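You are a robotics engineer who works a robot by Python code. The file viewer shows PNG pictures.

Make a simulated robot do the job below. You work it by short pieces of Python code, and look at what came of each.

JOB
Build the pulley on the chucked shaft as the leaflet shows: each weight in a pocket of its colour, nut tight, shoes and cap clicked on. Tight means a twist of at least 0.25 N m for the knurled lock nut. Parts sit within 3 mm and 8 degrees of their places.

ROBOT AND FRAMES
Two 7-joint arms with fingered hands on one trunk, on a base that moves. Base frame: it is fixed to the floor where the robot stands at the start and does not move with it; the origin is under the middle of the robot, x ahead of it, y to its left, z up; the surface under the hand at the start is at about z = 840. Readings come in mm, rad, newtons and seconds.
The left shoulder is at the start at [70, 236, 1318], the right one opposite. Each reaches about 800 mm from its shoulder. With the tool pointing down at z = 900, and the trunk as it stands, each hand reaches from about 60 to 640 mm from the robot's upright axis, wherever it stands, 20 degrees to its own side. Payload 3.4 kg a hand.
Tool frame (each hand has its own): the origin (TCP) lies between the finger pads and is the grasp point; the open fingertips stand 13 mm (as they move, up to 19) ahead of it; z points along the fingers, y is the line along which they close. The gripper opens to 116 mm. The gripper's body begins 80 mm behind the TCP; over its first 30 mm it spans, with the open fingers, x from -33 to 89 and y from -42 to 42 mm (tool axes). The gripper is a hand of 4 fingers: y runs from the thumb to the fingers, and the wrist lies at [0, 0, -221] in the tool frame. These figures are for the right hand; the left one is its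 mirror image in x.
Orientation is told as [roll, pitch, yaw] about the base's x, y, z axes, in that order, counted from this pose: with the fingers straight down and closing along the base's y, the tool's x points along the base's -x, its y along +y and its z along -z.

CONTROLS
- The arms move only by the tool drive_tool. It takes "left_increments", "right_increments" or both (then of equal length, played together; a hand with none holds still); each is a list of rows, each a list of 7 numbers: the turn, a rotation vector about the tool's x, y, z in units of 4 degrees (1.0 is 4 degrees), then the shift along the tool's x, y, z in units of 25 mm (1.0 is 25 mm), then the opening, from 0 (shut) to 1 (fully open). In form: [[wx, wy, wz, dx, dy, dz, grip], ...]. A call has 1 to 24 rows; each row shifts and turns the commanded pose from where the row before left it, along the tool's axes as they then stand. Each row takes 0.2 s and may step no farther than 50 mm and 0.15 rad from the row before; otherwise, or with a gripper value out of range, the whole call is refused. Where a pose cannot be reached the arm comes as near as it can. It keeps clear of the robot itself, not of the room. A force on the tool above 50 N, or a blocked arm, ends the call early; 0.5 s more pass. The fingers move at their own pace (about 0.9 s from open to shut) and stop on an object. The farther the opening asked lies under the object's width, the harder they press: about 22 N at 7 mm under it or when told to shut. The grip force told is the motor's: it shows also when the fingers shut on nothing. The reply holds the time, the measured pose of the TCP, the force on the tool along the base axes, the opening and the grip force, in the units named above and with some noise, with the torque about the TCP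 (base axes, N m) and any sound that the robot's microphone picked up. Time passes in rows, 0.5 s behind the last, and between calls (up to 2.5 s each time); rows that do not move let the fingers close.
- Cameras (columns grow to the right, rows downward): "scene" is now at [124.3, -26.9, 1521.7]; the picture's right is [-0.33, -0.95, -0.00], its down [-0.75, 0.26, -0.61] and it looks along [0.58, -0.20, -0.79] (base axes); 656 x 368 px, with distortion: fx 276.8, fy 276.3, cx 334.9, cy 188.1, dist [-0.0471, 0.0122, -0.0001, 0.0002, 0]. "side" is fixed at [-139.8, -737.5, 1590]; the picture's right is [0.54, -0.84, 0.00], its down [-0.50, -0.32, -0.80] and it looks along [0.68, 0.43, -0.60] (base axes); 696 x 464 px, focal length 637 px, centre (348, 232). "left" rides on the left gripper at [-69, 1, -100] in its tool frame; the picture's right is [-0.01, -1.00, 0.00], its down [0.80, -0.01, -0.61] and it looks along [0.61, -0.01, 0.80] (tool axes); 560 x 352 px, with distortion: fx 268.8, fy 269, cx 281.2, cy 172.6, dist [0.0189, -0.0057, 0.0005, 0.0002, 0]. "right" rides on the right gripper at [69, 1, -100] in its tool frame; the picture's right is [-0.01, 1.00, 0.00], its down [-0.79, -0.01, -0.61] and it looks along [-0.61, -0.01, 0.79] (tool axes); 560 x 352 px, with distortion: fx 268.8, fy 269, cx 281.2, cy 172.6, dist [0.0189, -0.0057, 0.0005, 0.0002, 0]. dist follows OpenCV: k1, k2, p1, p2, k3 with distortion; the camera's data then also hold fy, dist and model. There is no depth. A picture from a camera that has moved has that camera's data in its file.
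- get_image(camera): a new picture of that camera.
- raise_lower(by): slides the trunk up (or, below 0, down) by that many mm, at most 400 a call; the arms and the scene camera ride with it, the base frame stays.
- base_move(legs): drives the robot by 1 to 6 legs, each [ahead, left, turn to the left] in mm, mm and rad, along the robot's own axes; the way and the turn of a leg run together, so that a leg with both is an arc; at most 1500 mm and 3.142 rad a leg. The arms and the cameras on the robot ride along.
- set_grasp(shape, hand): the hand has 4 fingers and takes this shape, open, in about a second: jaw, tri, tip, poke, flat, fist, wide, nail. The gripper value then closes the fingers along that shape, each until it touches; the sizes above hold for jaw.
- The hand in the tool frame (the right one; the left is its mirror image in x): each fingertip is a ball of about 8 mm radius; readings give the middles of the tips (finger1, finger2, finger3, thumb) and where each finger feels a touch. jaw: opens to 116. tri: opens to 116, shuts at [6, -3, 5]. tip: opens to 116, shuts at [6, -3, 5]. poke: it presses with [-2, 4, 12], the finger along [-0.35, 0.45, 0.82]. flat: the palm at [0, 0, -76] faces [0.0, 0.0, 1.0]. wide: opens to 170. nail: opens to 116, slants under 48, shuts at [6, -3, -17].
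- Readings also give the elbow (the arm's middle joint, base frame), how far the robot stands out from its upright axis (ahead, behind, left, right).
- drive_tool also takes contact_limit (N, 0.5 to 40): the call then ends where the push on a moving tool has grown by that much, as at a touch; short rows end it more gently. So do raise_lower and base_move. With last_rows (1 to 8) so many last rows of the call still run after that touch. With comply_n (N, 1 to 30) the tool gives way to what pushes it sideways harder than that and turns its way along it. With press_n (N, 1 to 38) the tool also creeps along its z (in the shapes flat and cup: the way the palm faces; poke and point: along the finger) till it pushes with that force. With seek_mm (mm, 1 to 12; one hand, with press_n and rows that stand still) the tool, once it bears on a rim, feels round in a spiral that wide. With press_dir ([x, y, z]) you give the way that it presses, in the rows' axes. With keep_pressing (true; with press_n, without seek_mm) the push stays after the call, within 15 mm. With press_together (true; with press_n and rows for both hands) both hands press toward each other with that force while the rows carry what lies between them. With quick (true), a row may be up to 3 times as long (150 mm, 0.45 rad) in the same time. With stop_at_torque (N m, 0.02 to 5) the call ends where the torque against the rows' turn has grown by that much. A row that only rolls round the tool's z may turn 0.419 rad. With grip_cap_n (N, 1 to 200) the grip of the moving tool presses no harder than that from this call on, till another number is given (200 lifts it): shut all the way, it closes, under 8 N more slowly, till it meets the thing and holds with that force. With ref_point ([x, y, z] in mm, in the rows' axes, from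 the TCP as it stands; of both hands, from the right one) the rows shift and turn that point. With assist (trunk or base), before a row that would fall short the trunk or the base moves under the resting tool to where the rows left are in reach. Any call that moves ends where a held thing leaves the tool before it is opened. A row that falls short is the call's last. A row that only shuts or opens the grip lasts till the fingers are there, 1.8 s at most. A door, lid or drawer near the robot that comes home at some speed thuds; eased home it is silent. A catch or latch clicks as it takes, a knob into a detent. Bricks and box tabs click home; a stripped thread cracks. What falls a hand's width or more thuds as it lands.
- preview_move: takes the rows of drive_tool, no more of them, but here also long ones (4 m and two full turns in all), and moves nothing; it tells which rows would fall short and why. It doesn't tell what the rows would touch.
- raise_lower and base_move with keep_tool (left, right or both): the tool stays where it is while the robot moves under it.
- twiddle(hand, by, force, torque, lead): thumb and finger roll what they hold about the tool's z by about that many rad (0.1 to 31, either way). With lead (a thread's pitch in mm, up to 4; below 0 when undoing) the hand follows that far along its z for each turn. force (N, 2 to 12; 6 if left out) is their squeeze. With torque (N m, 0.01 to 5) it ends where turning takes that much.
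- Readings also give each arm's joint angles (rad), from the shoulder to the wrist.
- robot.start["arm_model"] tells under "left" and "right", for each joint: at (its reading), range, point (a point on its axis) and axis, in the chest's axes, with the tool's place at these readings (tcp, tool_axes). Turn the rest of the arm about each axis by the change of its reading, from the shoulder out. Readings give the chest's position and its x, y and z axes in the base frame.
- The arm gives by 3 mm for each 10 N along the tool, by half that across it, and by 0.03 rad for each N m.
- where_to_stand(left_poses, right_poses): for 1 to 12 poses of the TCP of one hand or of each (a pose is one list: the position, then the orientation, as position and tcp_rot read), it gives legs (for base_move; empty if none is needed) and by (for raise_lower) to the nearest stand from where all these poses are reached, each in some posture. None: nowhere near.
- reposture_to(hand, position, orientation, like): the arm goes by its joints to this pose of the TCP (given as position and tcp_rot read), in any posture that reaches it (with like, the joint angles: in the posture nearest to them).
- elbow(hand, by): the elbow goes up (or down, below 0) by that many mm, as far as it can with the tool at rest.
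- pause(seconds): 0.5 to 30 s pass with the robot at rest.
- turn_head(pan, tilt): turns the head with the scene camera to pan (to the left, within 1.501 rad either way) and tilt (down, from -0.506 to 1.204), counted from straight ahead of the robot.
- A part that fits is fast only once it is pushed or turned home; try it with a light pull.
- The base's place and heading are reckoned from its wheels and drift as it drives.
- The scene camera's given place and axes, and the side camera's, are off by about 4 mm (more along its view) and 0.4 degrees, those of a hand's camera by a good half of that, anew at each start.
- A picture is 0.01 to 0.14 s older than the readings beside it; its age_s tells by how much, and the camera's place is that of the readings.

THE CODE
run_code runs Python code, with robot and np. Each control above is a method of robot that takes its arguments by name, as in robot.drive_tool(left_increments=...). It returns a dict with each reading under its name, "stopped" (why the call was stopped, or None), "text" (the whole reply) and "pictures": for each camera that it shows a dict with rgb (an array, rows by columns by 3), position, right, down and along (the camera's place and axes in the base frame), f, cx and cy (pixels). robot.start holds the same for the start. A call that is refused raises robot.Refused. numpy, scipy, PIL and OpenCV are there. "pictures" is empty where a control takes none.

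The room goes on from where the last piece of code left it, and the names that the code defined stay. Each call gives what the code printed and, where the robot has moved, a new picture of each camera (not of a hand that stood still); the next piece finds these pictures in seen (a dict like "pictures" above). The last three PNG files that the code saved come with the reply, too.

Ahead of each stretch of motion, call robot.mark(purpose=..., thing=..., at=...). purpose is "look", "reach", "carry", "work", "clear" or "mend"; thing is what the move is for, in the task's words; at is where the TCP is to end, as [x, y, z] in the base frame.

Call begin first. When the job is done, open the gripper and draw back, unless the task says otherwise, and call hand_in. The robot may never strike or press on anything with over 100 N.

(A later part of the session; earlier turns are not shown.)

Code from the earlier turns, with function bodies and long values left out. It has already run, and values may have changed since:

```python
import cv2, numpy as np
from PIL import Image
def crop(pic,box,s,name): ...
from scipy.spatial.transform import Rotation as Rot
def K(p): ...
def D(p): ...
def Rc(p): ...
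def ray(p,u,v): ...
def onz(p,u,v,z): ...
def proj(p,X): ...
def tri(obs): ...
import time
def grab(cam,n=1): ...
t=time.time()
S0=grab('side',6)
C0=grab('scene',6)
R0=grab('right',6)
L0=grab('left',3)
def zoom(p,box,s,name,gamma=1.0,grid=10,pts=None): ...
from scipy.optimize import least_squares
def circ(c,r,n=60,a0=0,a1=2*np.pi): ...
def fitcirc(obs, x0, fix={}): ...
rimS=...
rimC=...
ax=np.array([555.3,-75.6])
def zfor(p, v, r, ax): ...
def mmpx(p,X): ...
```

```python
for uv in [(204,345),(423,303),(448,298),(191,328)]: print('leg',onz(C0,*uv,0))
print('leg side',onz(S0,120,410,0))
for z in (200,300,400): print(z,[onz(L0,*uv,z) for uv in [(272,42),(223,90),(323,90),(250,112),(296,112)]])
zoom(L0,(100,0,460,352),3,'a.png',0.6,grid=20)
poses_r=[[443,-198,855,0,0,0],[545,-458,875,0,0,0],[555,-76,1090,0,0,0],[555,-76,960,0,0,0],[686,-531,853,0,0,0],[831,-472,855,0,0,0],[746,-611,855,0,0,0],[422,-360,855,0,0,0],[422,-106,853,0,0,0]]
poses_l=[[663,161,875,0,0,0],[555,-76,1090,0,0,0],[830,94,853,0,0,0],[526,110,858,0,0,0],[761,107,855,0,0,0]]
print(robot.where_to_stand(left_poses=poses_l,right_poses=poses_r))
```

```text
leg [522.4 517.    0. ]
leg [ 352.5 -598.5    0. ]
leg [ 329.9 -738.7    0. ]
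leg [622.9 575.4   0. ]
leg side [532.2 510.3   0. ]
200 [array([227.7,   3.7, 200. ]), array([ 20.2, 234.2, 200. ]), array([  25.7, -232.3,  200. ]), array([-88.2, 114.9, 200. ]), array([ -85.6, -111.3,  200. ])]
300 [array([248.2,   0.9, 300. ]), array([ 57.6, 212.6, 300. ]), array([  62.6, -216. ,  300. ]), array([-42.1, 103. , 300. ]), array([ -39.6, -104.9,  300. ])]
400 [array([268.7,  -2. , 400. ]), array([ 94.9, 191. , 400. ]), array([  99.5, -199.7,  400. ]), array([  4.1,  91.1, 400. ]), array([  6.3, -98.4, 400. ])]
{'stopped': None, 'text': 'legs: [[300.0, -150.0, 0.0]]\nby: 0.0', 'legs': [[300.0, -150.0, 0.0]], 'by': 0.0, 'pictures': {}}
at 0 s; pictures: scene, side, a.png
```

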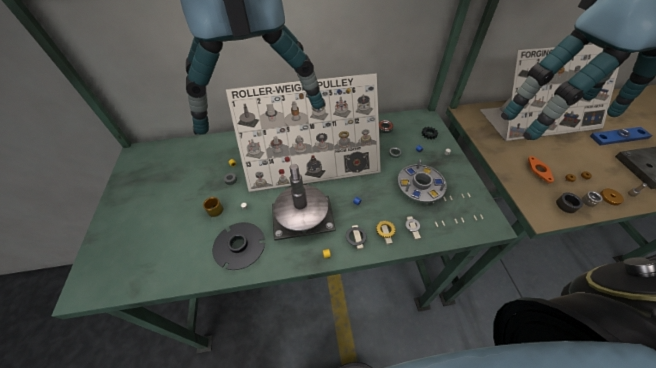

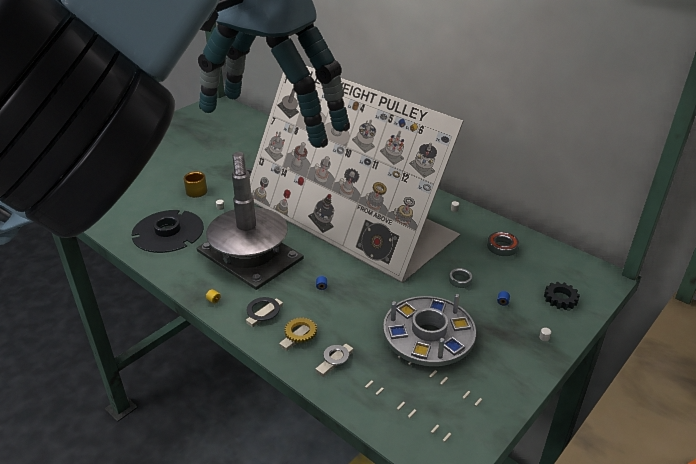

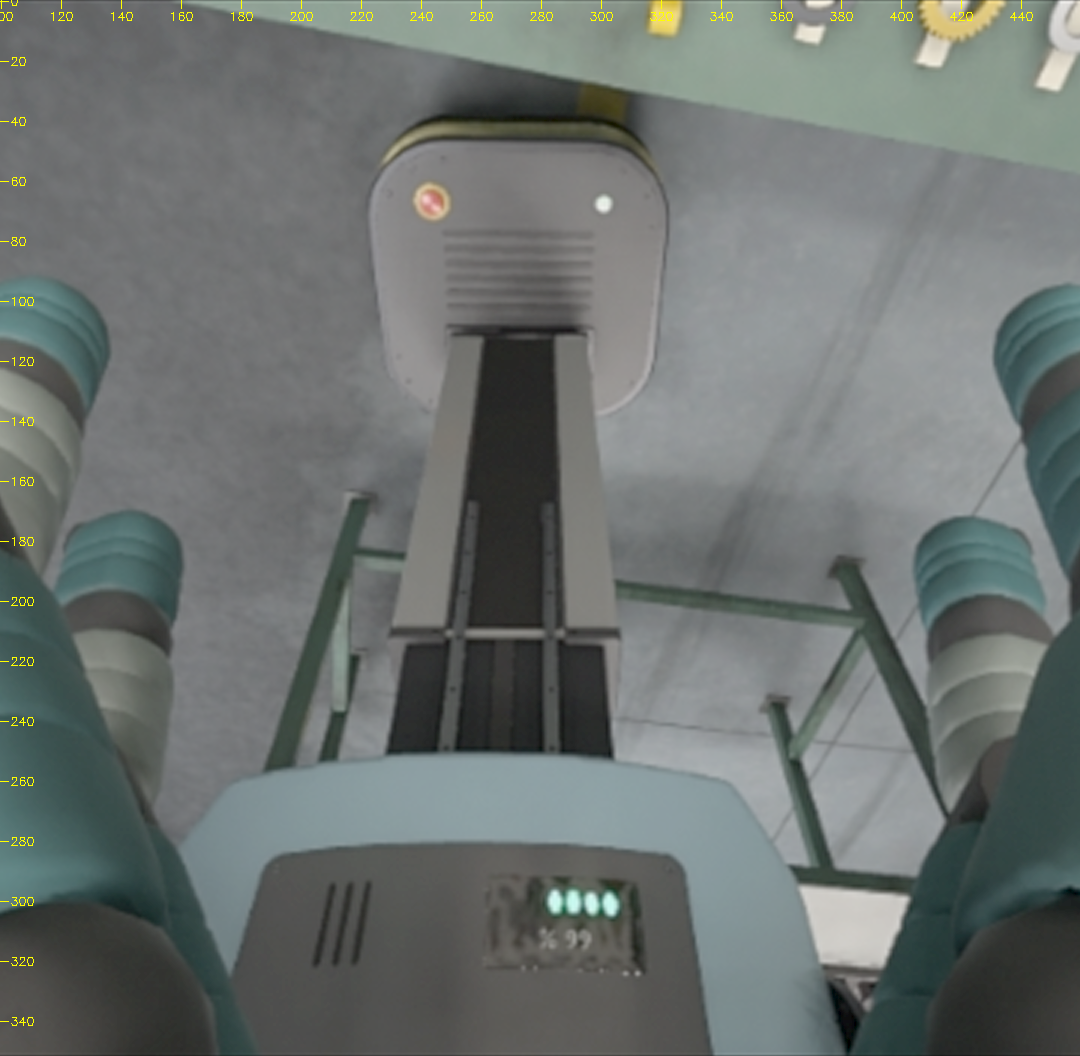

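```python
R0m=np.diag([-1.,1,-1])
def rpy2R(r): return Rot.from_euler('xyz',r).as_matrix()@R0m
def R2rpy(R): return Rot.from_matrix(R@R0m).as_euler('xyz')
def Ry(yaw_deg,tilt_deg=0):
    # yaw about base z, then tilt about the tool's own y
    return rpy2R([0,0,np.radians(yaw_deg)])@Rot.from_rotvec([0,np.radians(tilt_deg),0]).as_matrix()
ST={'r':robot.start}
LOG=[]
def upd(r):
    ST['r']=r; LOG.append({k:v for k,v in r.items() if k!='pictures'}); return r
def pose(h,r=None):
    r=r or ST['r']; return np.array(r[h+'_position'],float),rpy2R(r[h+'_tcp_rot'])
def show(h,r=None):
    r=r or ST['r']
    print(h,'t',r.get('clock'),'p',r[h+'_position'],'rpy',np.round(np.degrees(r[h+'_tcp_rot']),2).tolist(),'F',r[h+'_wrist_force'],'M',r[h+'_moment'],'w',r[h+'_width'],'g',r[h+'_grasp_force'],'stop',r['stopped'])
robot.mark(purpose='reach',thing='thrust washer',at=[570,-512,1324])
r=upd(robot.base_move(legs=[[280,-135,0]]))
print(r['text'])
```

```text
clock: 2.4
left_position: [685.6, -163.0, 1333.1]
left_tcp_rot: [-0.001, 0.0, 0.004]
left_wrist_force: [0.1, 0.7, -0.3]
left_moment: [0.0, 0.04, 0.0]
left_width: 115.7
left_grasp_force: 0.1
left_shape: jaw
left_fingertips: [[-19.2, 65.8, 4.9], [18.4, 65.5, 5.0], [19.3, -66.2, 4.8], [-18.2, -65.6, 4.9]]
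left_joint angles: [2.103, 0.127, -1.47, 1.33, -1.08, 1.84, -0.271]
left_elbow: [584.2, 109.2, 1463.1]
right_position: [566.3, -509.6, 1326.0]
right_tcp_rot: [-0.002, -0.001, 0.001]
right_wrist_force: [1.1, 0.9, -0.3]
right_moment: [0.02, 0.03, 0.03]
right_width: 115.9
right_grasp_force: 0.1
right_shape: jaw
right_fingertips: [[18.6, 65.6, 5.0], [-18.0, 66.3, 4.8], [-18.3, -65.9, 5.2], [18.7, -66.1, 5.4]]
right_joint angles: [0.602, 2.15, -0.066, 2.075, -0.843, 1.81, 1.963]
right_elbow: [286.7, -599.9, 1455.3]
trunk travel left (down, up): [-825.0, 115.0]
robot x, y, heading: [278.9, -138.8, -0.003]
stands out: [502.0, 263.0, 306.0, 541.0]
chest position: [278.6, -135.2, 1318.6]
chest axes: [[1.0, 0.0011, 0.0005], [-0.0011, 1.0, 0.0001], [-0.0005, -0.0001, 1.0]]
head pan, tilt: [-0.332, 0.911]
at 2 s; pictures: scene, right, left, side
```

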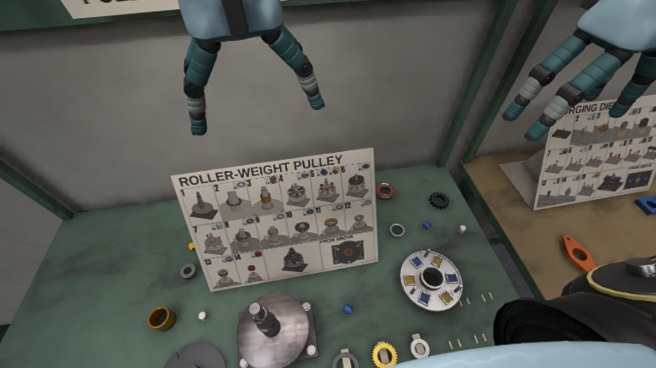

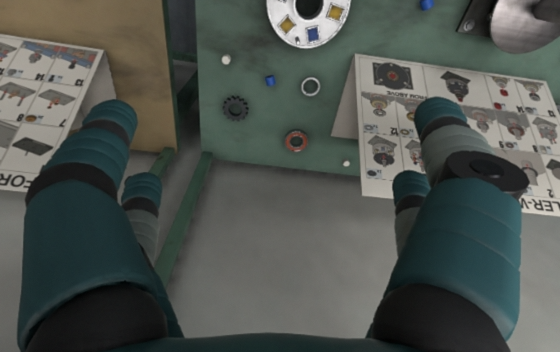

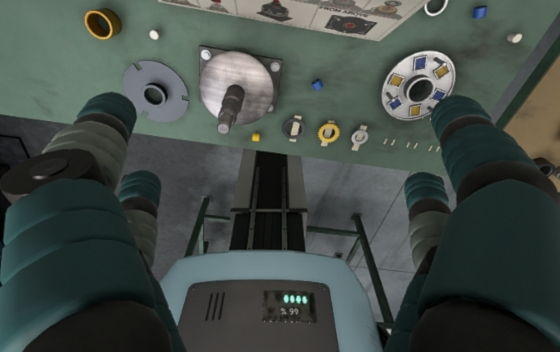

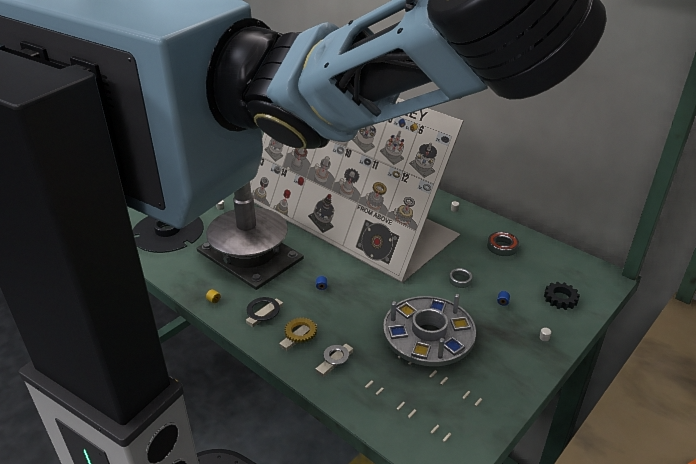

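```python
C1=grab('scene',6);R1=grab('right',6);L1=grab('left',6);S1=grab('side',4)
for p in (C1,R1,L1): print(p['position'],p['along']*1000)
print(robot.get_image(camera='left').keys())
def rectify(p,O,ex,ey,W,H,s,name=None):
    xs,ys=np.meshgrid(np.arange(int(W*s))/s,np.arange(int(H*s))/s)
    X=O+xs[...,None]*ex+ys[...,None]*ey
    uv=proj(p,X.reshape(-1,3)).reshape(*xs.shape,2).astype(np.float32)
    o=cv2.remap(p['rgb'],uv[...,0],uv[...,1],cv2.INTER_CUBIC)
    if name: Image.fromarray(o).save(name)
    return o
zoom(C1,(165,140,385,300),6,'a.png',1.0,grid=0)
zoom(L1,(70,0,470,160),3.5,'b.png',0.9,grid=20)
zoom(R1,(200,0,560,220),3.5,'c.png',0.8,grid=20)
```

```text
[ 399.8 -159.1 1522.1] [ 579.5 -198.8 -790.3]
[ 497.  -509.  1425.2] [ 608.4   -4.  -793.6]
[ 755.7 -163.  1434. ] [-606.4   -8.9 -795.2]
dict_keys(['stopped', 'text', 'taken', 'pictures'])
at 2 s; pictures: a.png, b.png, c.png
```

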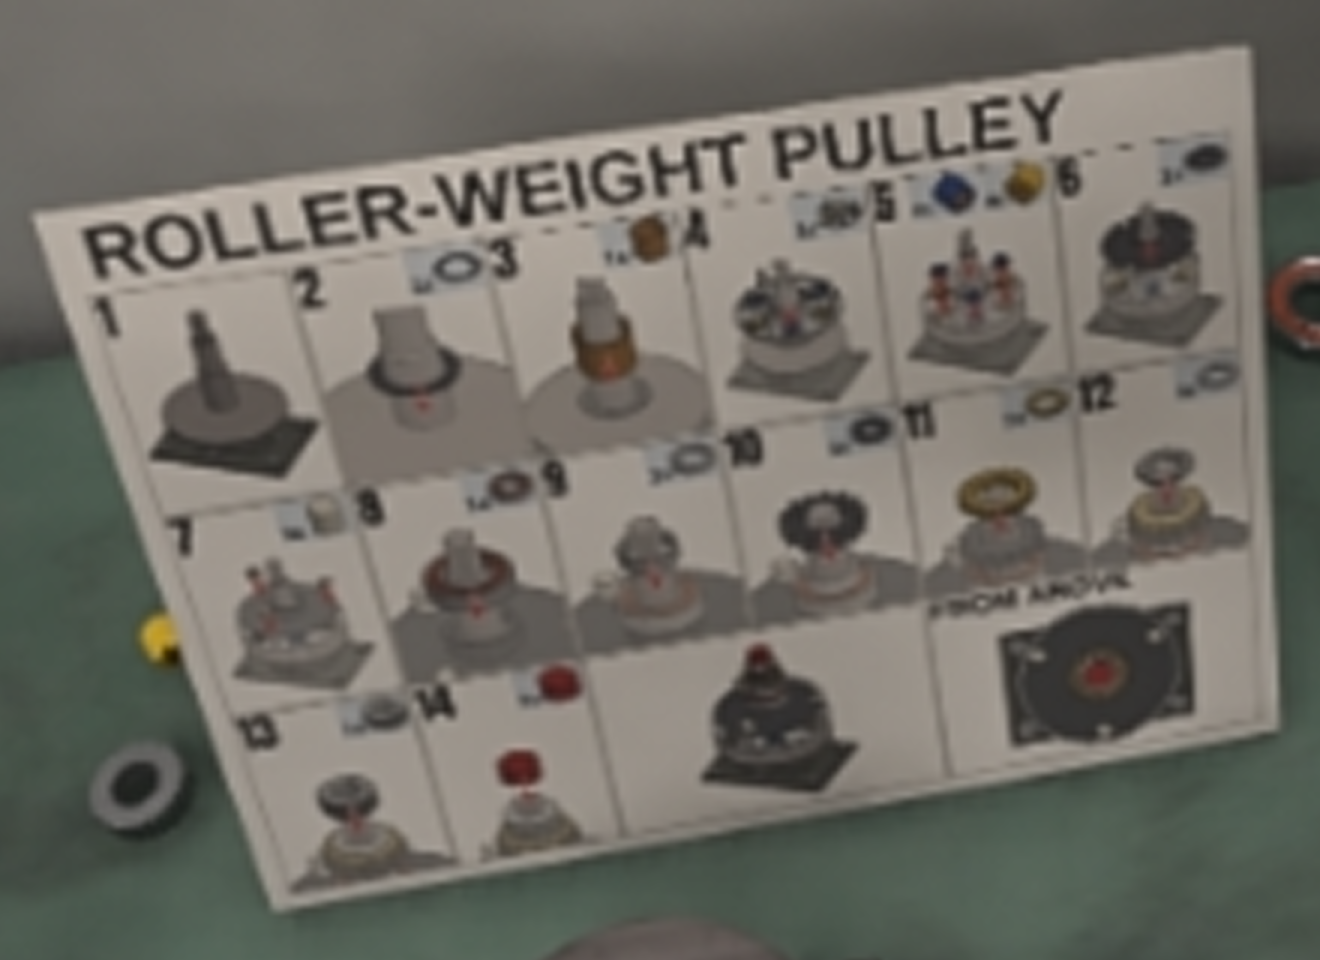

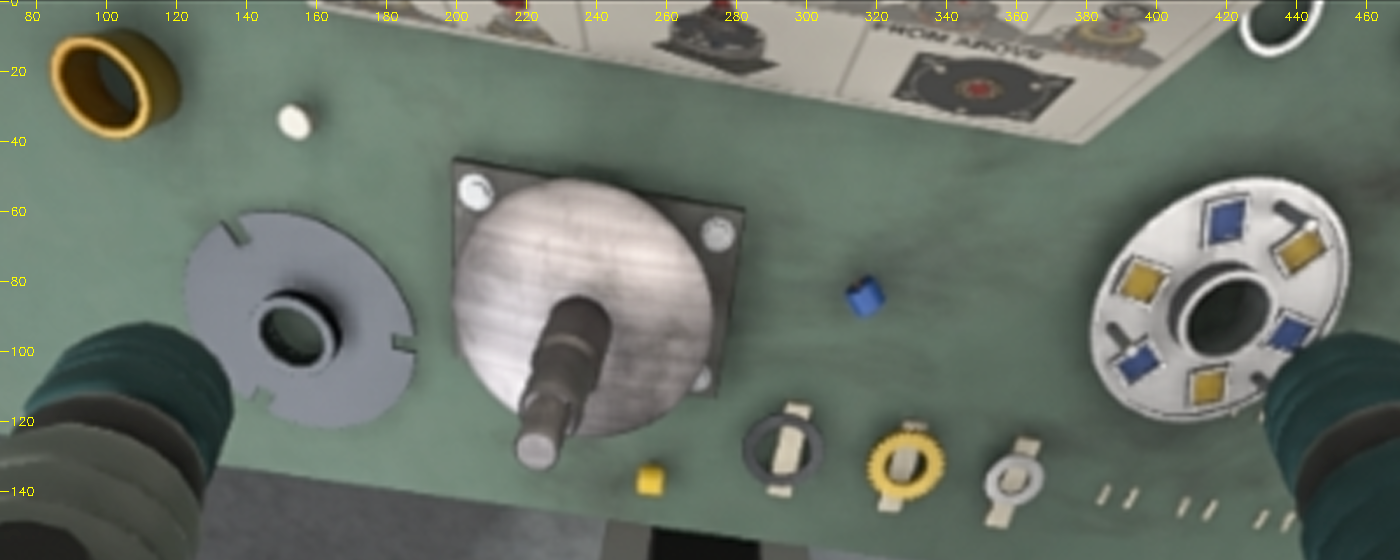

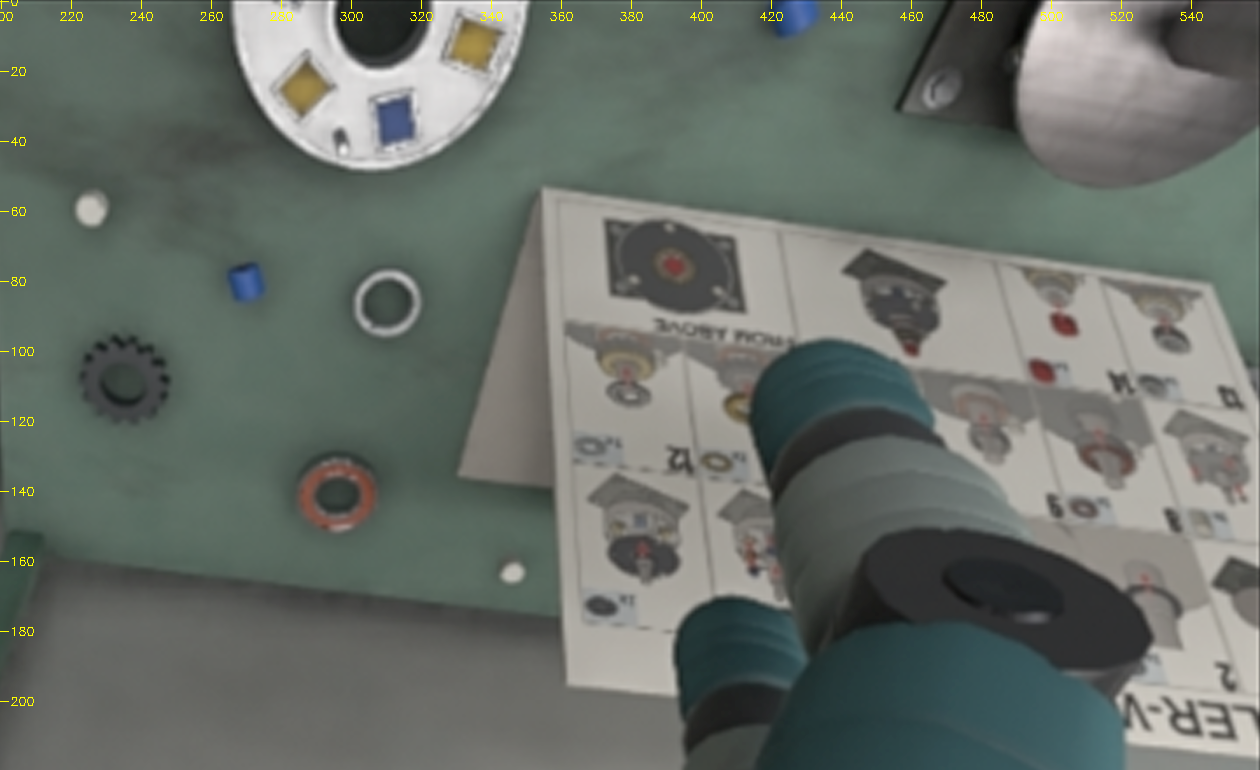

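```python
def sphere_outline(p,c,r,n=40):
    d=np.array(c)-p['position']; L=np.linalg.norm(d); d/=L
    a=np.cross(d,[0.3,0.2,1]);a/=np.linalg.norm(a);b=np.cross(d,a)
    t=np.linspace(0,2*np.pi,n,endpoint=False)
    rr=r*np.sqrt(1-(r/L)**2); cc=np.array(c)-d*r*r/L
    return proj(p,cc+rr*(np.cos(t)[:,None]*a+np.sin(t)[:,None]*b))
def tipsW(h,r=None):
    r=r or ST['r'];P_,R=pose(h,r); return P_+np.array(r[h+'_fingertips'])@R.T
for h,p,n in (('right',R1,'a.png'),('left',L1,'b.png')):
    P_,R=pose(h)
    print(h,(p['position']-P_)@R, np.round(R.T@Rc(p),4).T.tolist())
    zoom(p,(0,60,560,300),2.5,n,0.7,grid=50,pts=[sphere_outline(p,c,8) for c in tipsW(h)])
zoom(C1,(150,0,360,150),6,'c.png',0.8,pts=[sphere_outline(C1,c,8) for c in tipsW('left')])
```

```text
right [ 69.2   0.5 -99.3] [[-0.0081, 1.0, -0.0024], [-0.7942, -0.0079, -0.6076], [-0.6076, -0.003, 0.7942]]
left [ -70.1   -0.4 -100.9] [[-0.0091, -1.0, -0.0002], [0.7951, -0.0071, -0.6064], [0.6064, -0.0057, 0.7952]]
at 2 s; pictures: a.png, b.png, c.png
```

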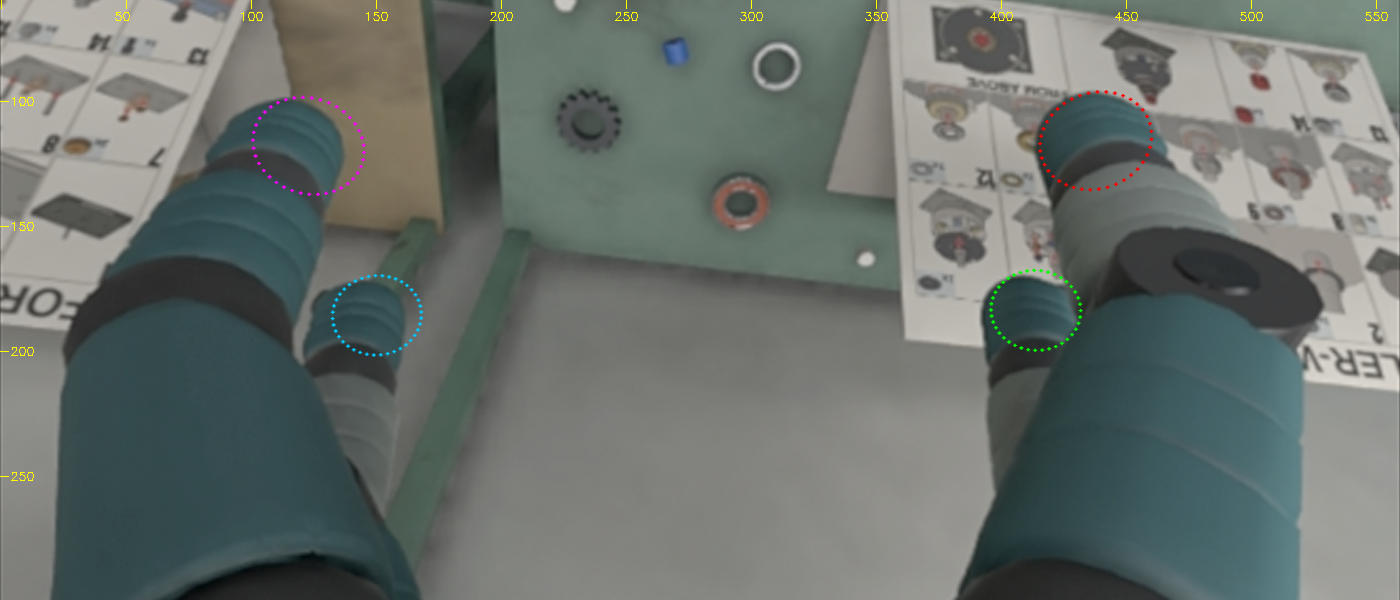

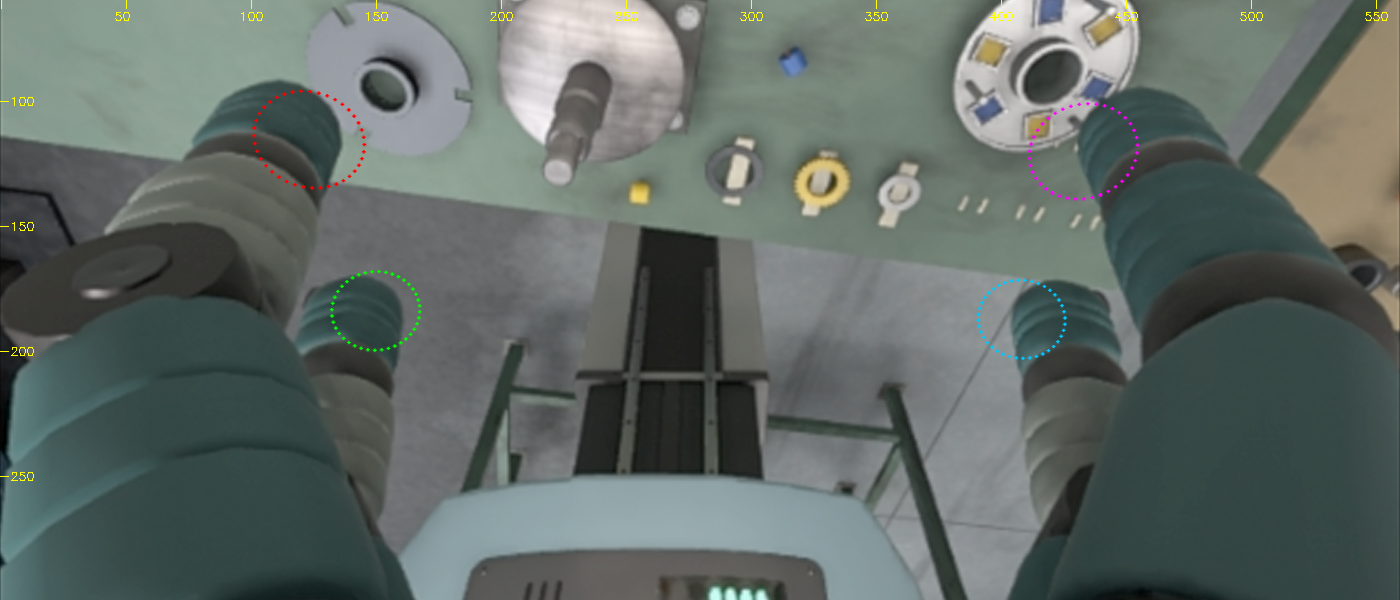

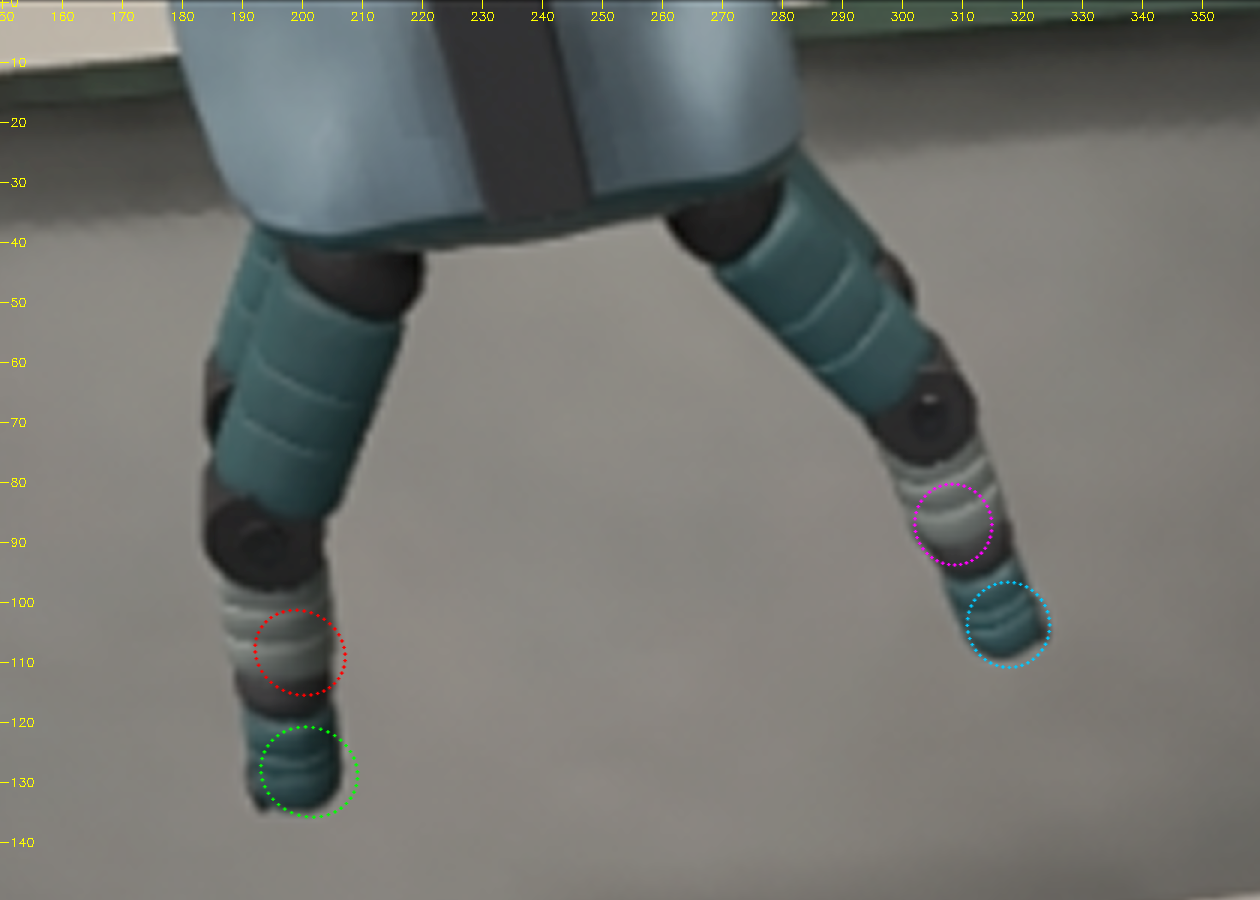

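```python
lib=r'''
import numpy as np, cv2
from scipy.optimize import least_squares
from scipy.spatial.transform import Rotation as Rot
from scipy import ndimage as ndi
def score(rgb,kind):
    a=rgb.astype(float); R,G,B=a[...,0],a[...,1],a[...,2]; s=R+G+B+30
    if kind=='blue': return (B-G)/s
    if kind=='yel': return (R-B)/s
    if kind=='red': return (R-G)/s
    if kind=='white': return R/255
    if kind=='grey': return (R-G)/s+0.15*R/255
def blob(rgb,uv,rad,kind):
    u,v=uv; H,W=rgb.shape[:2]
    for it in range(3):
        x0,x1,y0,y1=int(round(u-rad)),int(round(u+rad))+1,int(round(v-rad)),int(round(v+rad))+1
        if x0<0 or y0<0 or x1>W or y1>H: return None
        s=score(rgb[y0:y1,x0:x1],kind)
        bg=np.median(np.r_[s[0],s[-1],s[:,0],s[:,-1]]); s=s-bg
        pk=s.max()
        if pk<0.04: return None
        lab,n=ndi.label(s>0.3*pk)
        yy,xx=np.mgrid[y0:y1,x0:x1]
        best=min(range(1,n+1),key=lambda i:np.hypot(xx[lab==i].mean()-u,yy[lab==i].mean()-v)-0.5*np.sqrt((lab==i).sum()))
        m=ndi.binary_dilation(lab==best)
        w=np.clip((s/pk-0.15)/0.35,0,1)*m
        w=np.maximum(w,ndi.binary_erosion(ndi.binary_fill_holes(lab==best)))
        u,v=(w*xx).sum()/w.sum(),(w*yy).sum()/w.sum()
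    return np.array([u,v])
'''
open('lib1.py','w').write(lib); exec(lib)
IM={}
def reg(name,p,cam,stand=1):
    p=dict(p); p['cam']=cam; p['stand']=stand; p['name']=name; IM[name]=p; return p
reg('S0',S0,'side',1);reg('C0',C0,'scene',0);reg('R0',R0,'right',0);reg('L0',L0,'left',0)
reg('C1',C1,'scene');reg('R1',R1,'right');reg('L1',L1,'left')
PT={'blue1':([552.3,-243.8,848],'blue',14),'blue2':([685.6,-530.6,849],'blue',14),'yel1':([421.9,-105.6,848.5],'yel',14),'yel2':([829.7,93.6,848],'yel',14),
'shoeR':([640.4,-617.5,848],'grey',12),'shoeL':([647.2,79.4,846],'grey',12),'shoeB':([903.6,-337.8,848],'grey',12),'ygear':([435.4,-282.5,851],'yel',32)}
for i,uv in enumerate([(369,383.7),(379.5,390.7),(400.5,405.3),(412,413),(434.6,428.5),(446.6,437),(433,373.5),(443.6,380.3),(466,394.3),(478,401.3)]):
    PT['st%d'%i]=(onz(S0,*uv,842),'white',9)
OBS={}
def autoobs(name,keys=None,P=None):
    p=IM[name]; q=P or p; out=[]
    for k in keys or PT:
        X,kind,rad=PT[k]
        if kind is None: continue
        X=np.array(X,float)
        if (X-q['position'])@q['along']<40: continue
        uv=proj(q,X)[0]; rp=rad/mmpx(q,X)+2.5
        b=blob(p['rgb'],uv,rp,kind)
        if b is not None and np.linalg.norm(b-uv)<rp*0.9: OBS[(name,k)]=b; out.append(k)
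    return out
vis={'S0':[k for k in PT if k!='yel2'],'C0':[k for k in PT if k not in('shoeB','st6')],'R0':[k for k in PT if k not in('yel2','shoeL','shoeB','st6')],
'C1':['blue1','blue2','shoeR','shoeL','st0','st1','st2','st3','st4','st5','st7','st8','st9'],'R1':['blue2','shoeR','shoeB'],'L1':['blue1','blue2','yel1','shoeR','shoeL','ygear','st0','st1','st2','st3','st4']}
for n in vis:
    autoobs(n,vis[n]); print(n,{k:np.round(OBS[(n,k)]-proj(IM[n],PT[k][0])[0],1).tolist() for k in vis[n] if (n,k) in OBS})
def vobs(n,box,s,name):
    return zoom(IM[n],box,s,name,0.8,grid=20,pts=[[v for (a,k),v in OBS.items() if a==n]])
vobs('C1',(130,140,510,368),3.5,'a.png');vobs('L1',(130,0,540,160),3.4,'b.png');vobs('R0',(170,40,430,300),4,'c.png')
```

```text
S0 {'blue1': [-0.7, -1.3], 'blue2': [-1.0, -2.4], 'yel1': [0.1, -1.5], 'shoeR': [-0.5, -1.7], 'shoeL': [-0.3, -1.3], 'shoeB': [-0.5, 0.3], 'ygear': [-0.4, -1.2], 'st0': [-0.3, -0.3], 'st1': [-0.3, -0.2], 'st2': [-0.1, -0.3], 'st3': [-0.5, -0.1], 'st4': [0.0, -0.5], 'st5': [-0.1, -0.7], 'st6': [-0.8, 0.2], 'st7': [-0.1, -0.1], 'st8': [-0.0, -0.3], 'st9': [-0.1, -0.1]}
C0 {'blue1': [-0.5, 0.6], 'blue2': [-0.8, -0.0], 'yel1': [-0.2, 0.8], 'yel2': [-0.3, -0.4], 'shoeR': [-0.6, -0.2], 'shoeL': [-0.4, 0.3], 'ygear': [-0.6, 0.8], 'st0': [0.5, 0.8], 'st1': [0.8, 1.0], 'st2': [0.7, 0.9], 'st3': [0.6, 1.0], 'st4': [0.9, 0.6], 'st5': [0.7, 0.5], 'st7': [0.7, 0.9], 'st8': [0.5, 0.5], 'st9': [0.6, 0.7]}
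R0 {'blue1': [-0.8, 0.6], 'blue2': [-1.5, 0.8], 'yel1': [-0.8, 0.2], 'shoeR': [-2.2, 1.1], 'ygear': [-1.2, -0.0], 'st0': [-2.4, -1.1], 'st1': [-2.7, -1.1], 'st2': [-2.9, -1.0], 'st3': [-2.8, -1.1], 'st4': [-3.2, -1.2], 'st5': [-3.2, -0.9], 'st7': [-2.8, -0.8], 'st8': [-3.0, -0.7], 'st9': [-3.1, -0.9]}
C1 {'blue1': [-0.6, 1.3], 'blue2': [-0.9, -0.4], 'shoeR': [-0.5, -1.1], 'shoeL': [-1.6, 2.2], 'st0': [1.2, 1.3], 'st1': [1.5, 1.4], 'st2': [1.7, 1.1], 'st3': [1.5, 1.1], 'st7': [1.1, 0.8], 'st8': [1.2, 0.5], 'st9': [1.3, 0.3]}
R1 {'blue2': [-1.5, 2.4], 'shoeR': [-2.3, 3.7], 'shoeB': [-1.7, 1.4]}
L1 {'blue1': [0.4, 0.2], 'blue2': [3.4, -3.2], 'yel1': [-0.6, 0.5], 'shoeR': [5.4, -4.4], 'shoeL': [-2.9, 0.9], 'ygear': [0.3, -0.5], 'st0': [1.7, 0.1], 'st1': [1.9, 0.0], 'st2': [2.4, -0.1], 'st3': [2.4, -0.2], 'st4': [2.7, 0.1]}
at 2 s; pictures: a.png, b.png, c.png
```

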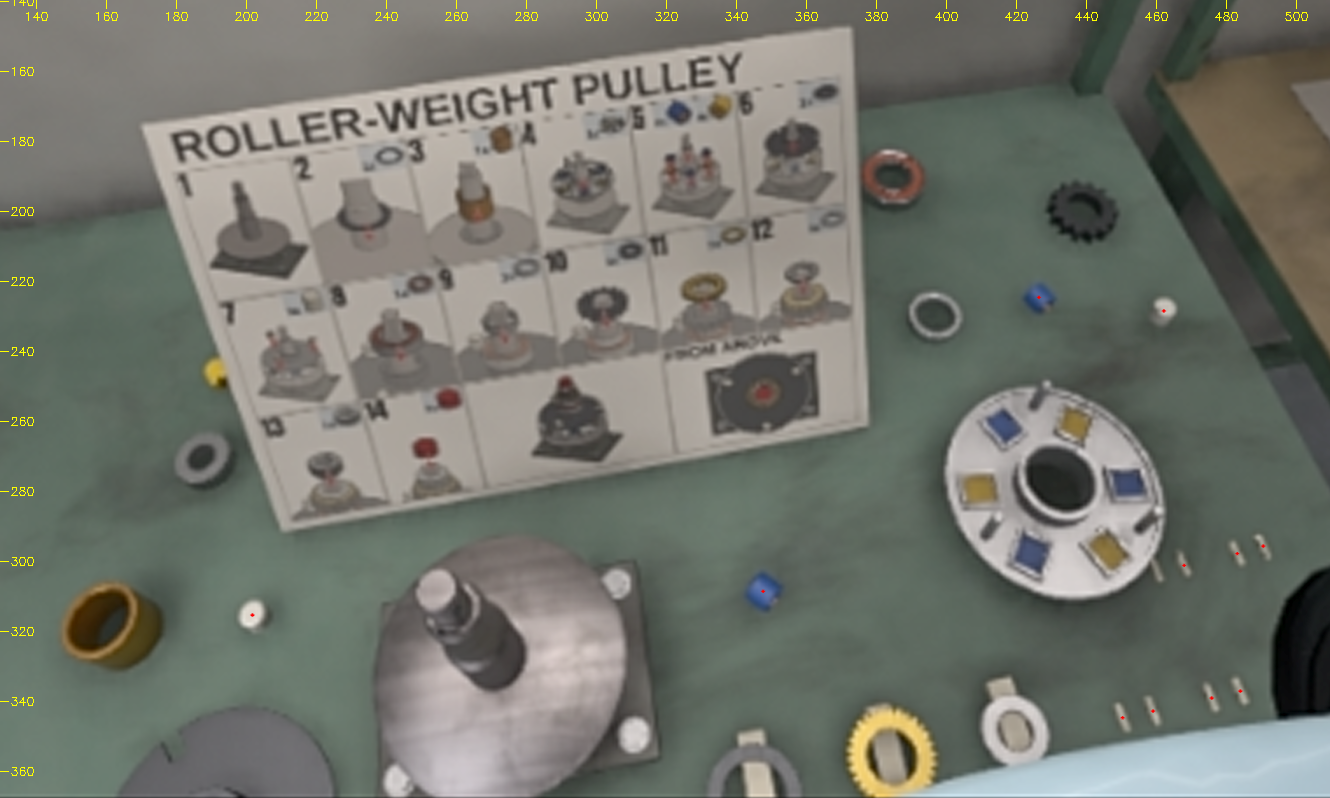

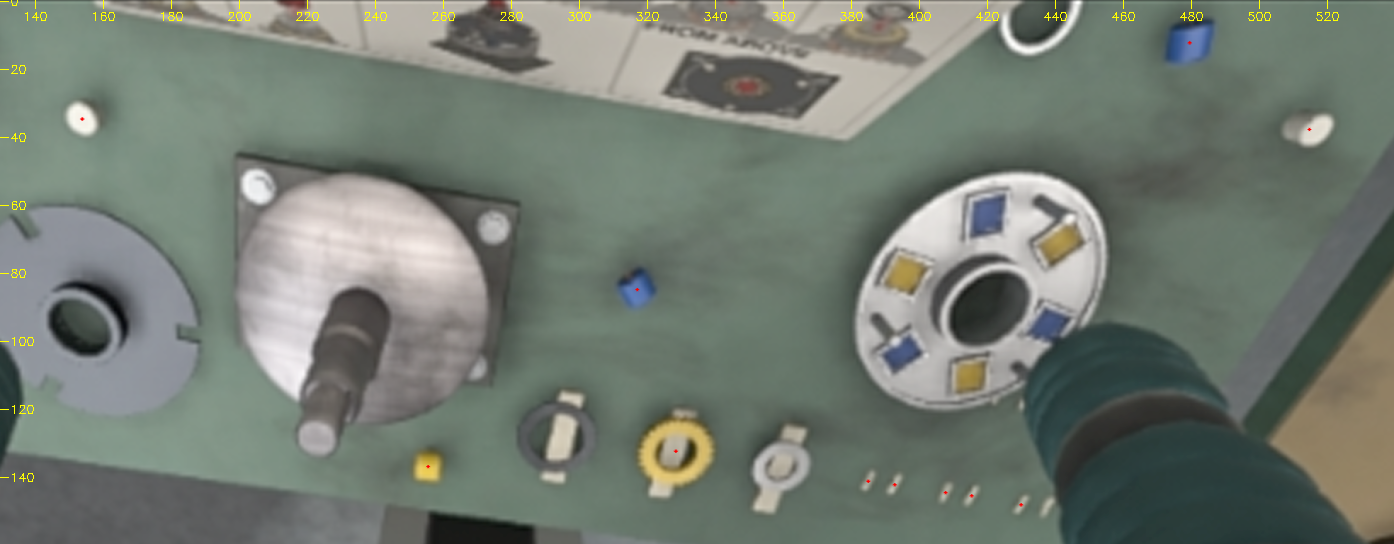

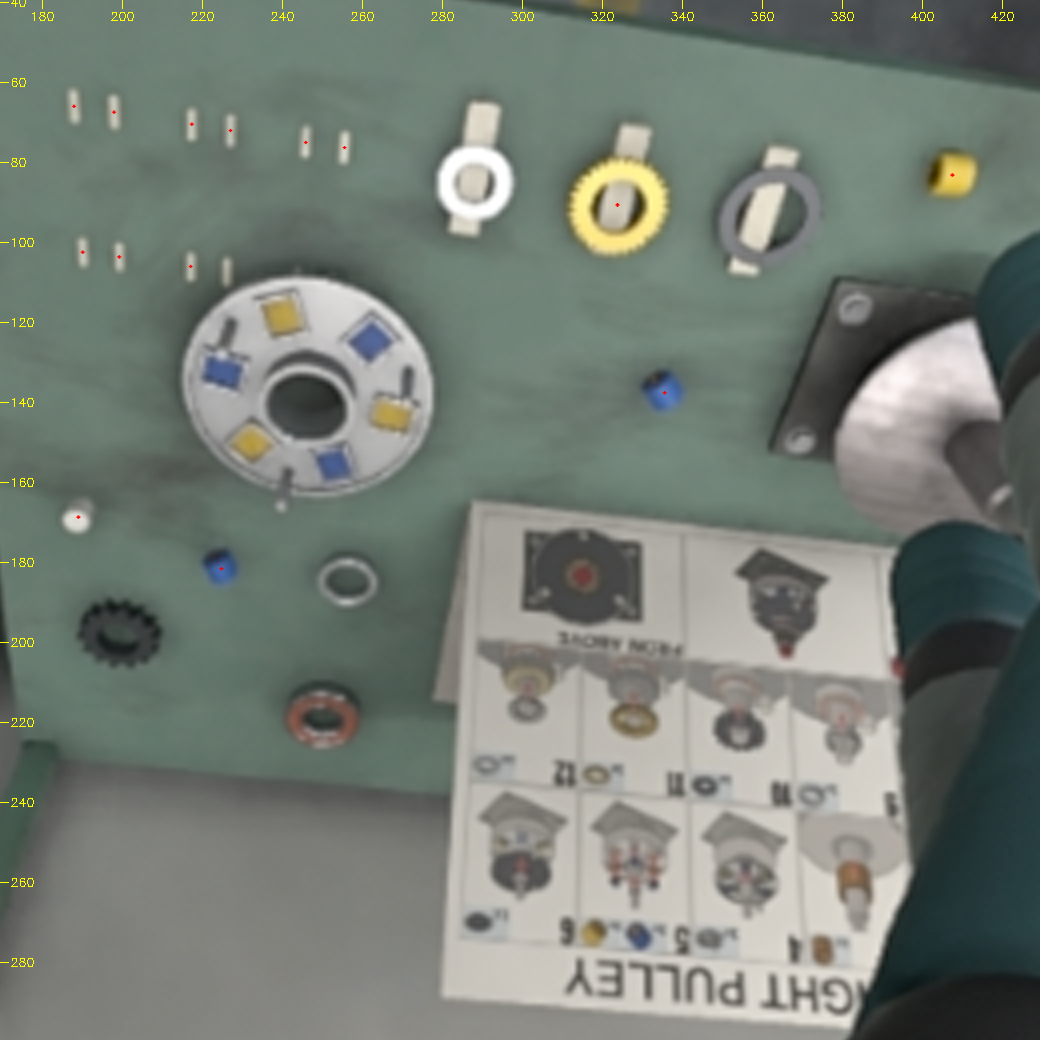

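```python
def sample(rgb,pts):
    pts=np.asarray(pts,np.float32).reshape(1,-1,2)
    return cv2.remap(rgb.astype(np.float32),pts[...,0],pts[...,1],cv2.INTER_LINEAR,borderMode=cv2.BORDER_REPLICATE)[0]
def edge_along(rgb,p,n,rng,prefer=0.0):
    t=np.arange(-rng-1,rng+1.01,0.25); tang=np.array([-n[1],n[0]])
    v=sum(sample(rgb,p+t[:,None]*n+k*tang) for k in (-0.7,0,0.7))/3
    g=np.linalg.norm(ndi.gaussian_filter1d(v,2.5,axis=0,order=1),axis=1)*4
    gw=g*np.exp(-prefer*(t/rng)**2); gw[:4]=0; gw[-4:]=0
    i=np.argmax(gw); 
    while 0<i<len(t)-2 and g[i+1]>g[i]: i+=1
    while 1<i<len(t)-1 and g[i-1]>g[i]: i-=1
    i=min(max(i,1),len(t)-2)
    den=g[i-1]-2*g[i]+g[i+1]; off=0.5*(g[i-1]-g[i+1])/den if den<0 else 0
    return p+(t[i]+np.clip(off,-1,1)*0.25)*n,g[i]
TIPOBS=[]
def tipedges(name,cs,cent,rads,rng=5):
    out=[]
    for c,uv,r in zip(cs,cent,rads):
        sg=1 if uv[0]<280 else -1
        for a in np.radians(np.arange(-85,11,12)):
            n=np.array([sg*np.cos(a),np.sin(a)])
            e,g=edge_along(IM[name]['rgb'],np.array(uv)+n*r,n,rng,1.0)
            if g>6: out.append((name,np.array(c,float),e))
    return out
tr=[[18.6,65.8,5],[-18.6,65.8,5],[-18.6,-65.8,5],[18.6,-65.8,5]]
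tl=[[-a,b,c] for a,b,c in tr]
for n in ('R0','R1'): TIPOBS+=tipedges(n,tr,[(435,117),(409,186),(145,188),(117,119)],[20,16,16,20],4)
for n in ('L0','L1'): TIPOBS+=tipedges(n,tl,[(114,113),(144,187),(421,188),(453,117)],[21,17,17,21],4)
zoom(R0,(70,80,490,220),3.3,'a.png',0.7,grid=20,pts=[[e for n,c,e in TIPOBS if n=='R0'],[e for n,c,e in TIPOBS if n=='R1']])
zoom(L0,(70,80,490,220),3.3,'b.png',0.7,grid=20,pts=[[e for n,c,e in TIPOBS if n=='L0'],[e for n,c,e in TIPOBS if n=='L1']])
```

```text
at 2 s; pictures: a.png, b.png
```

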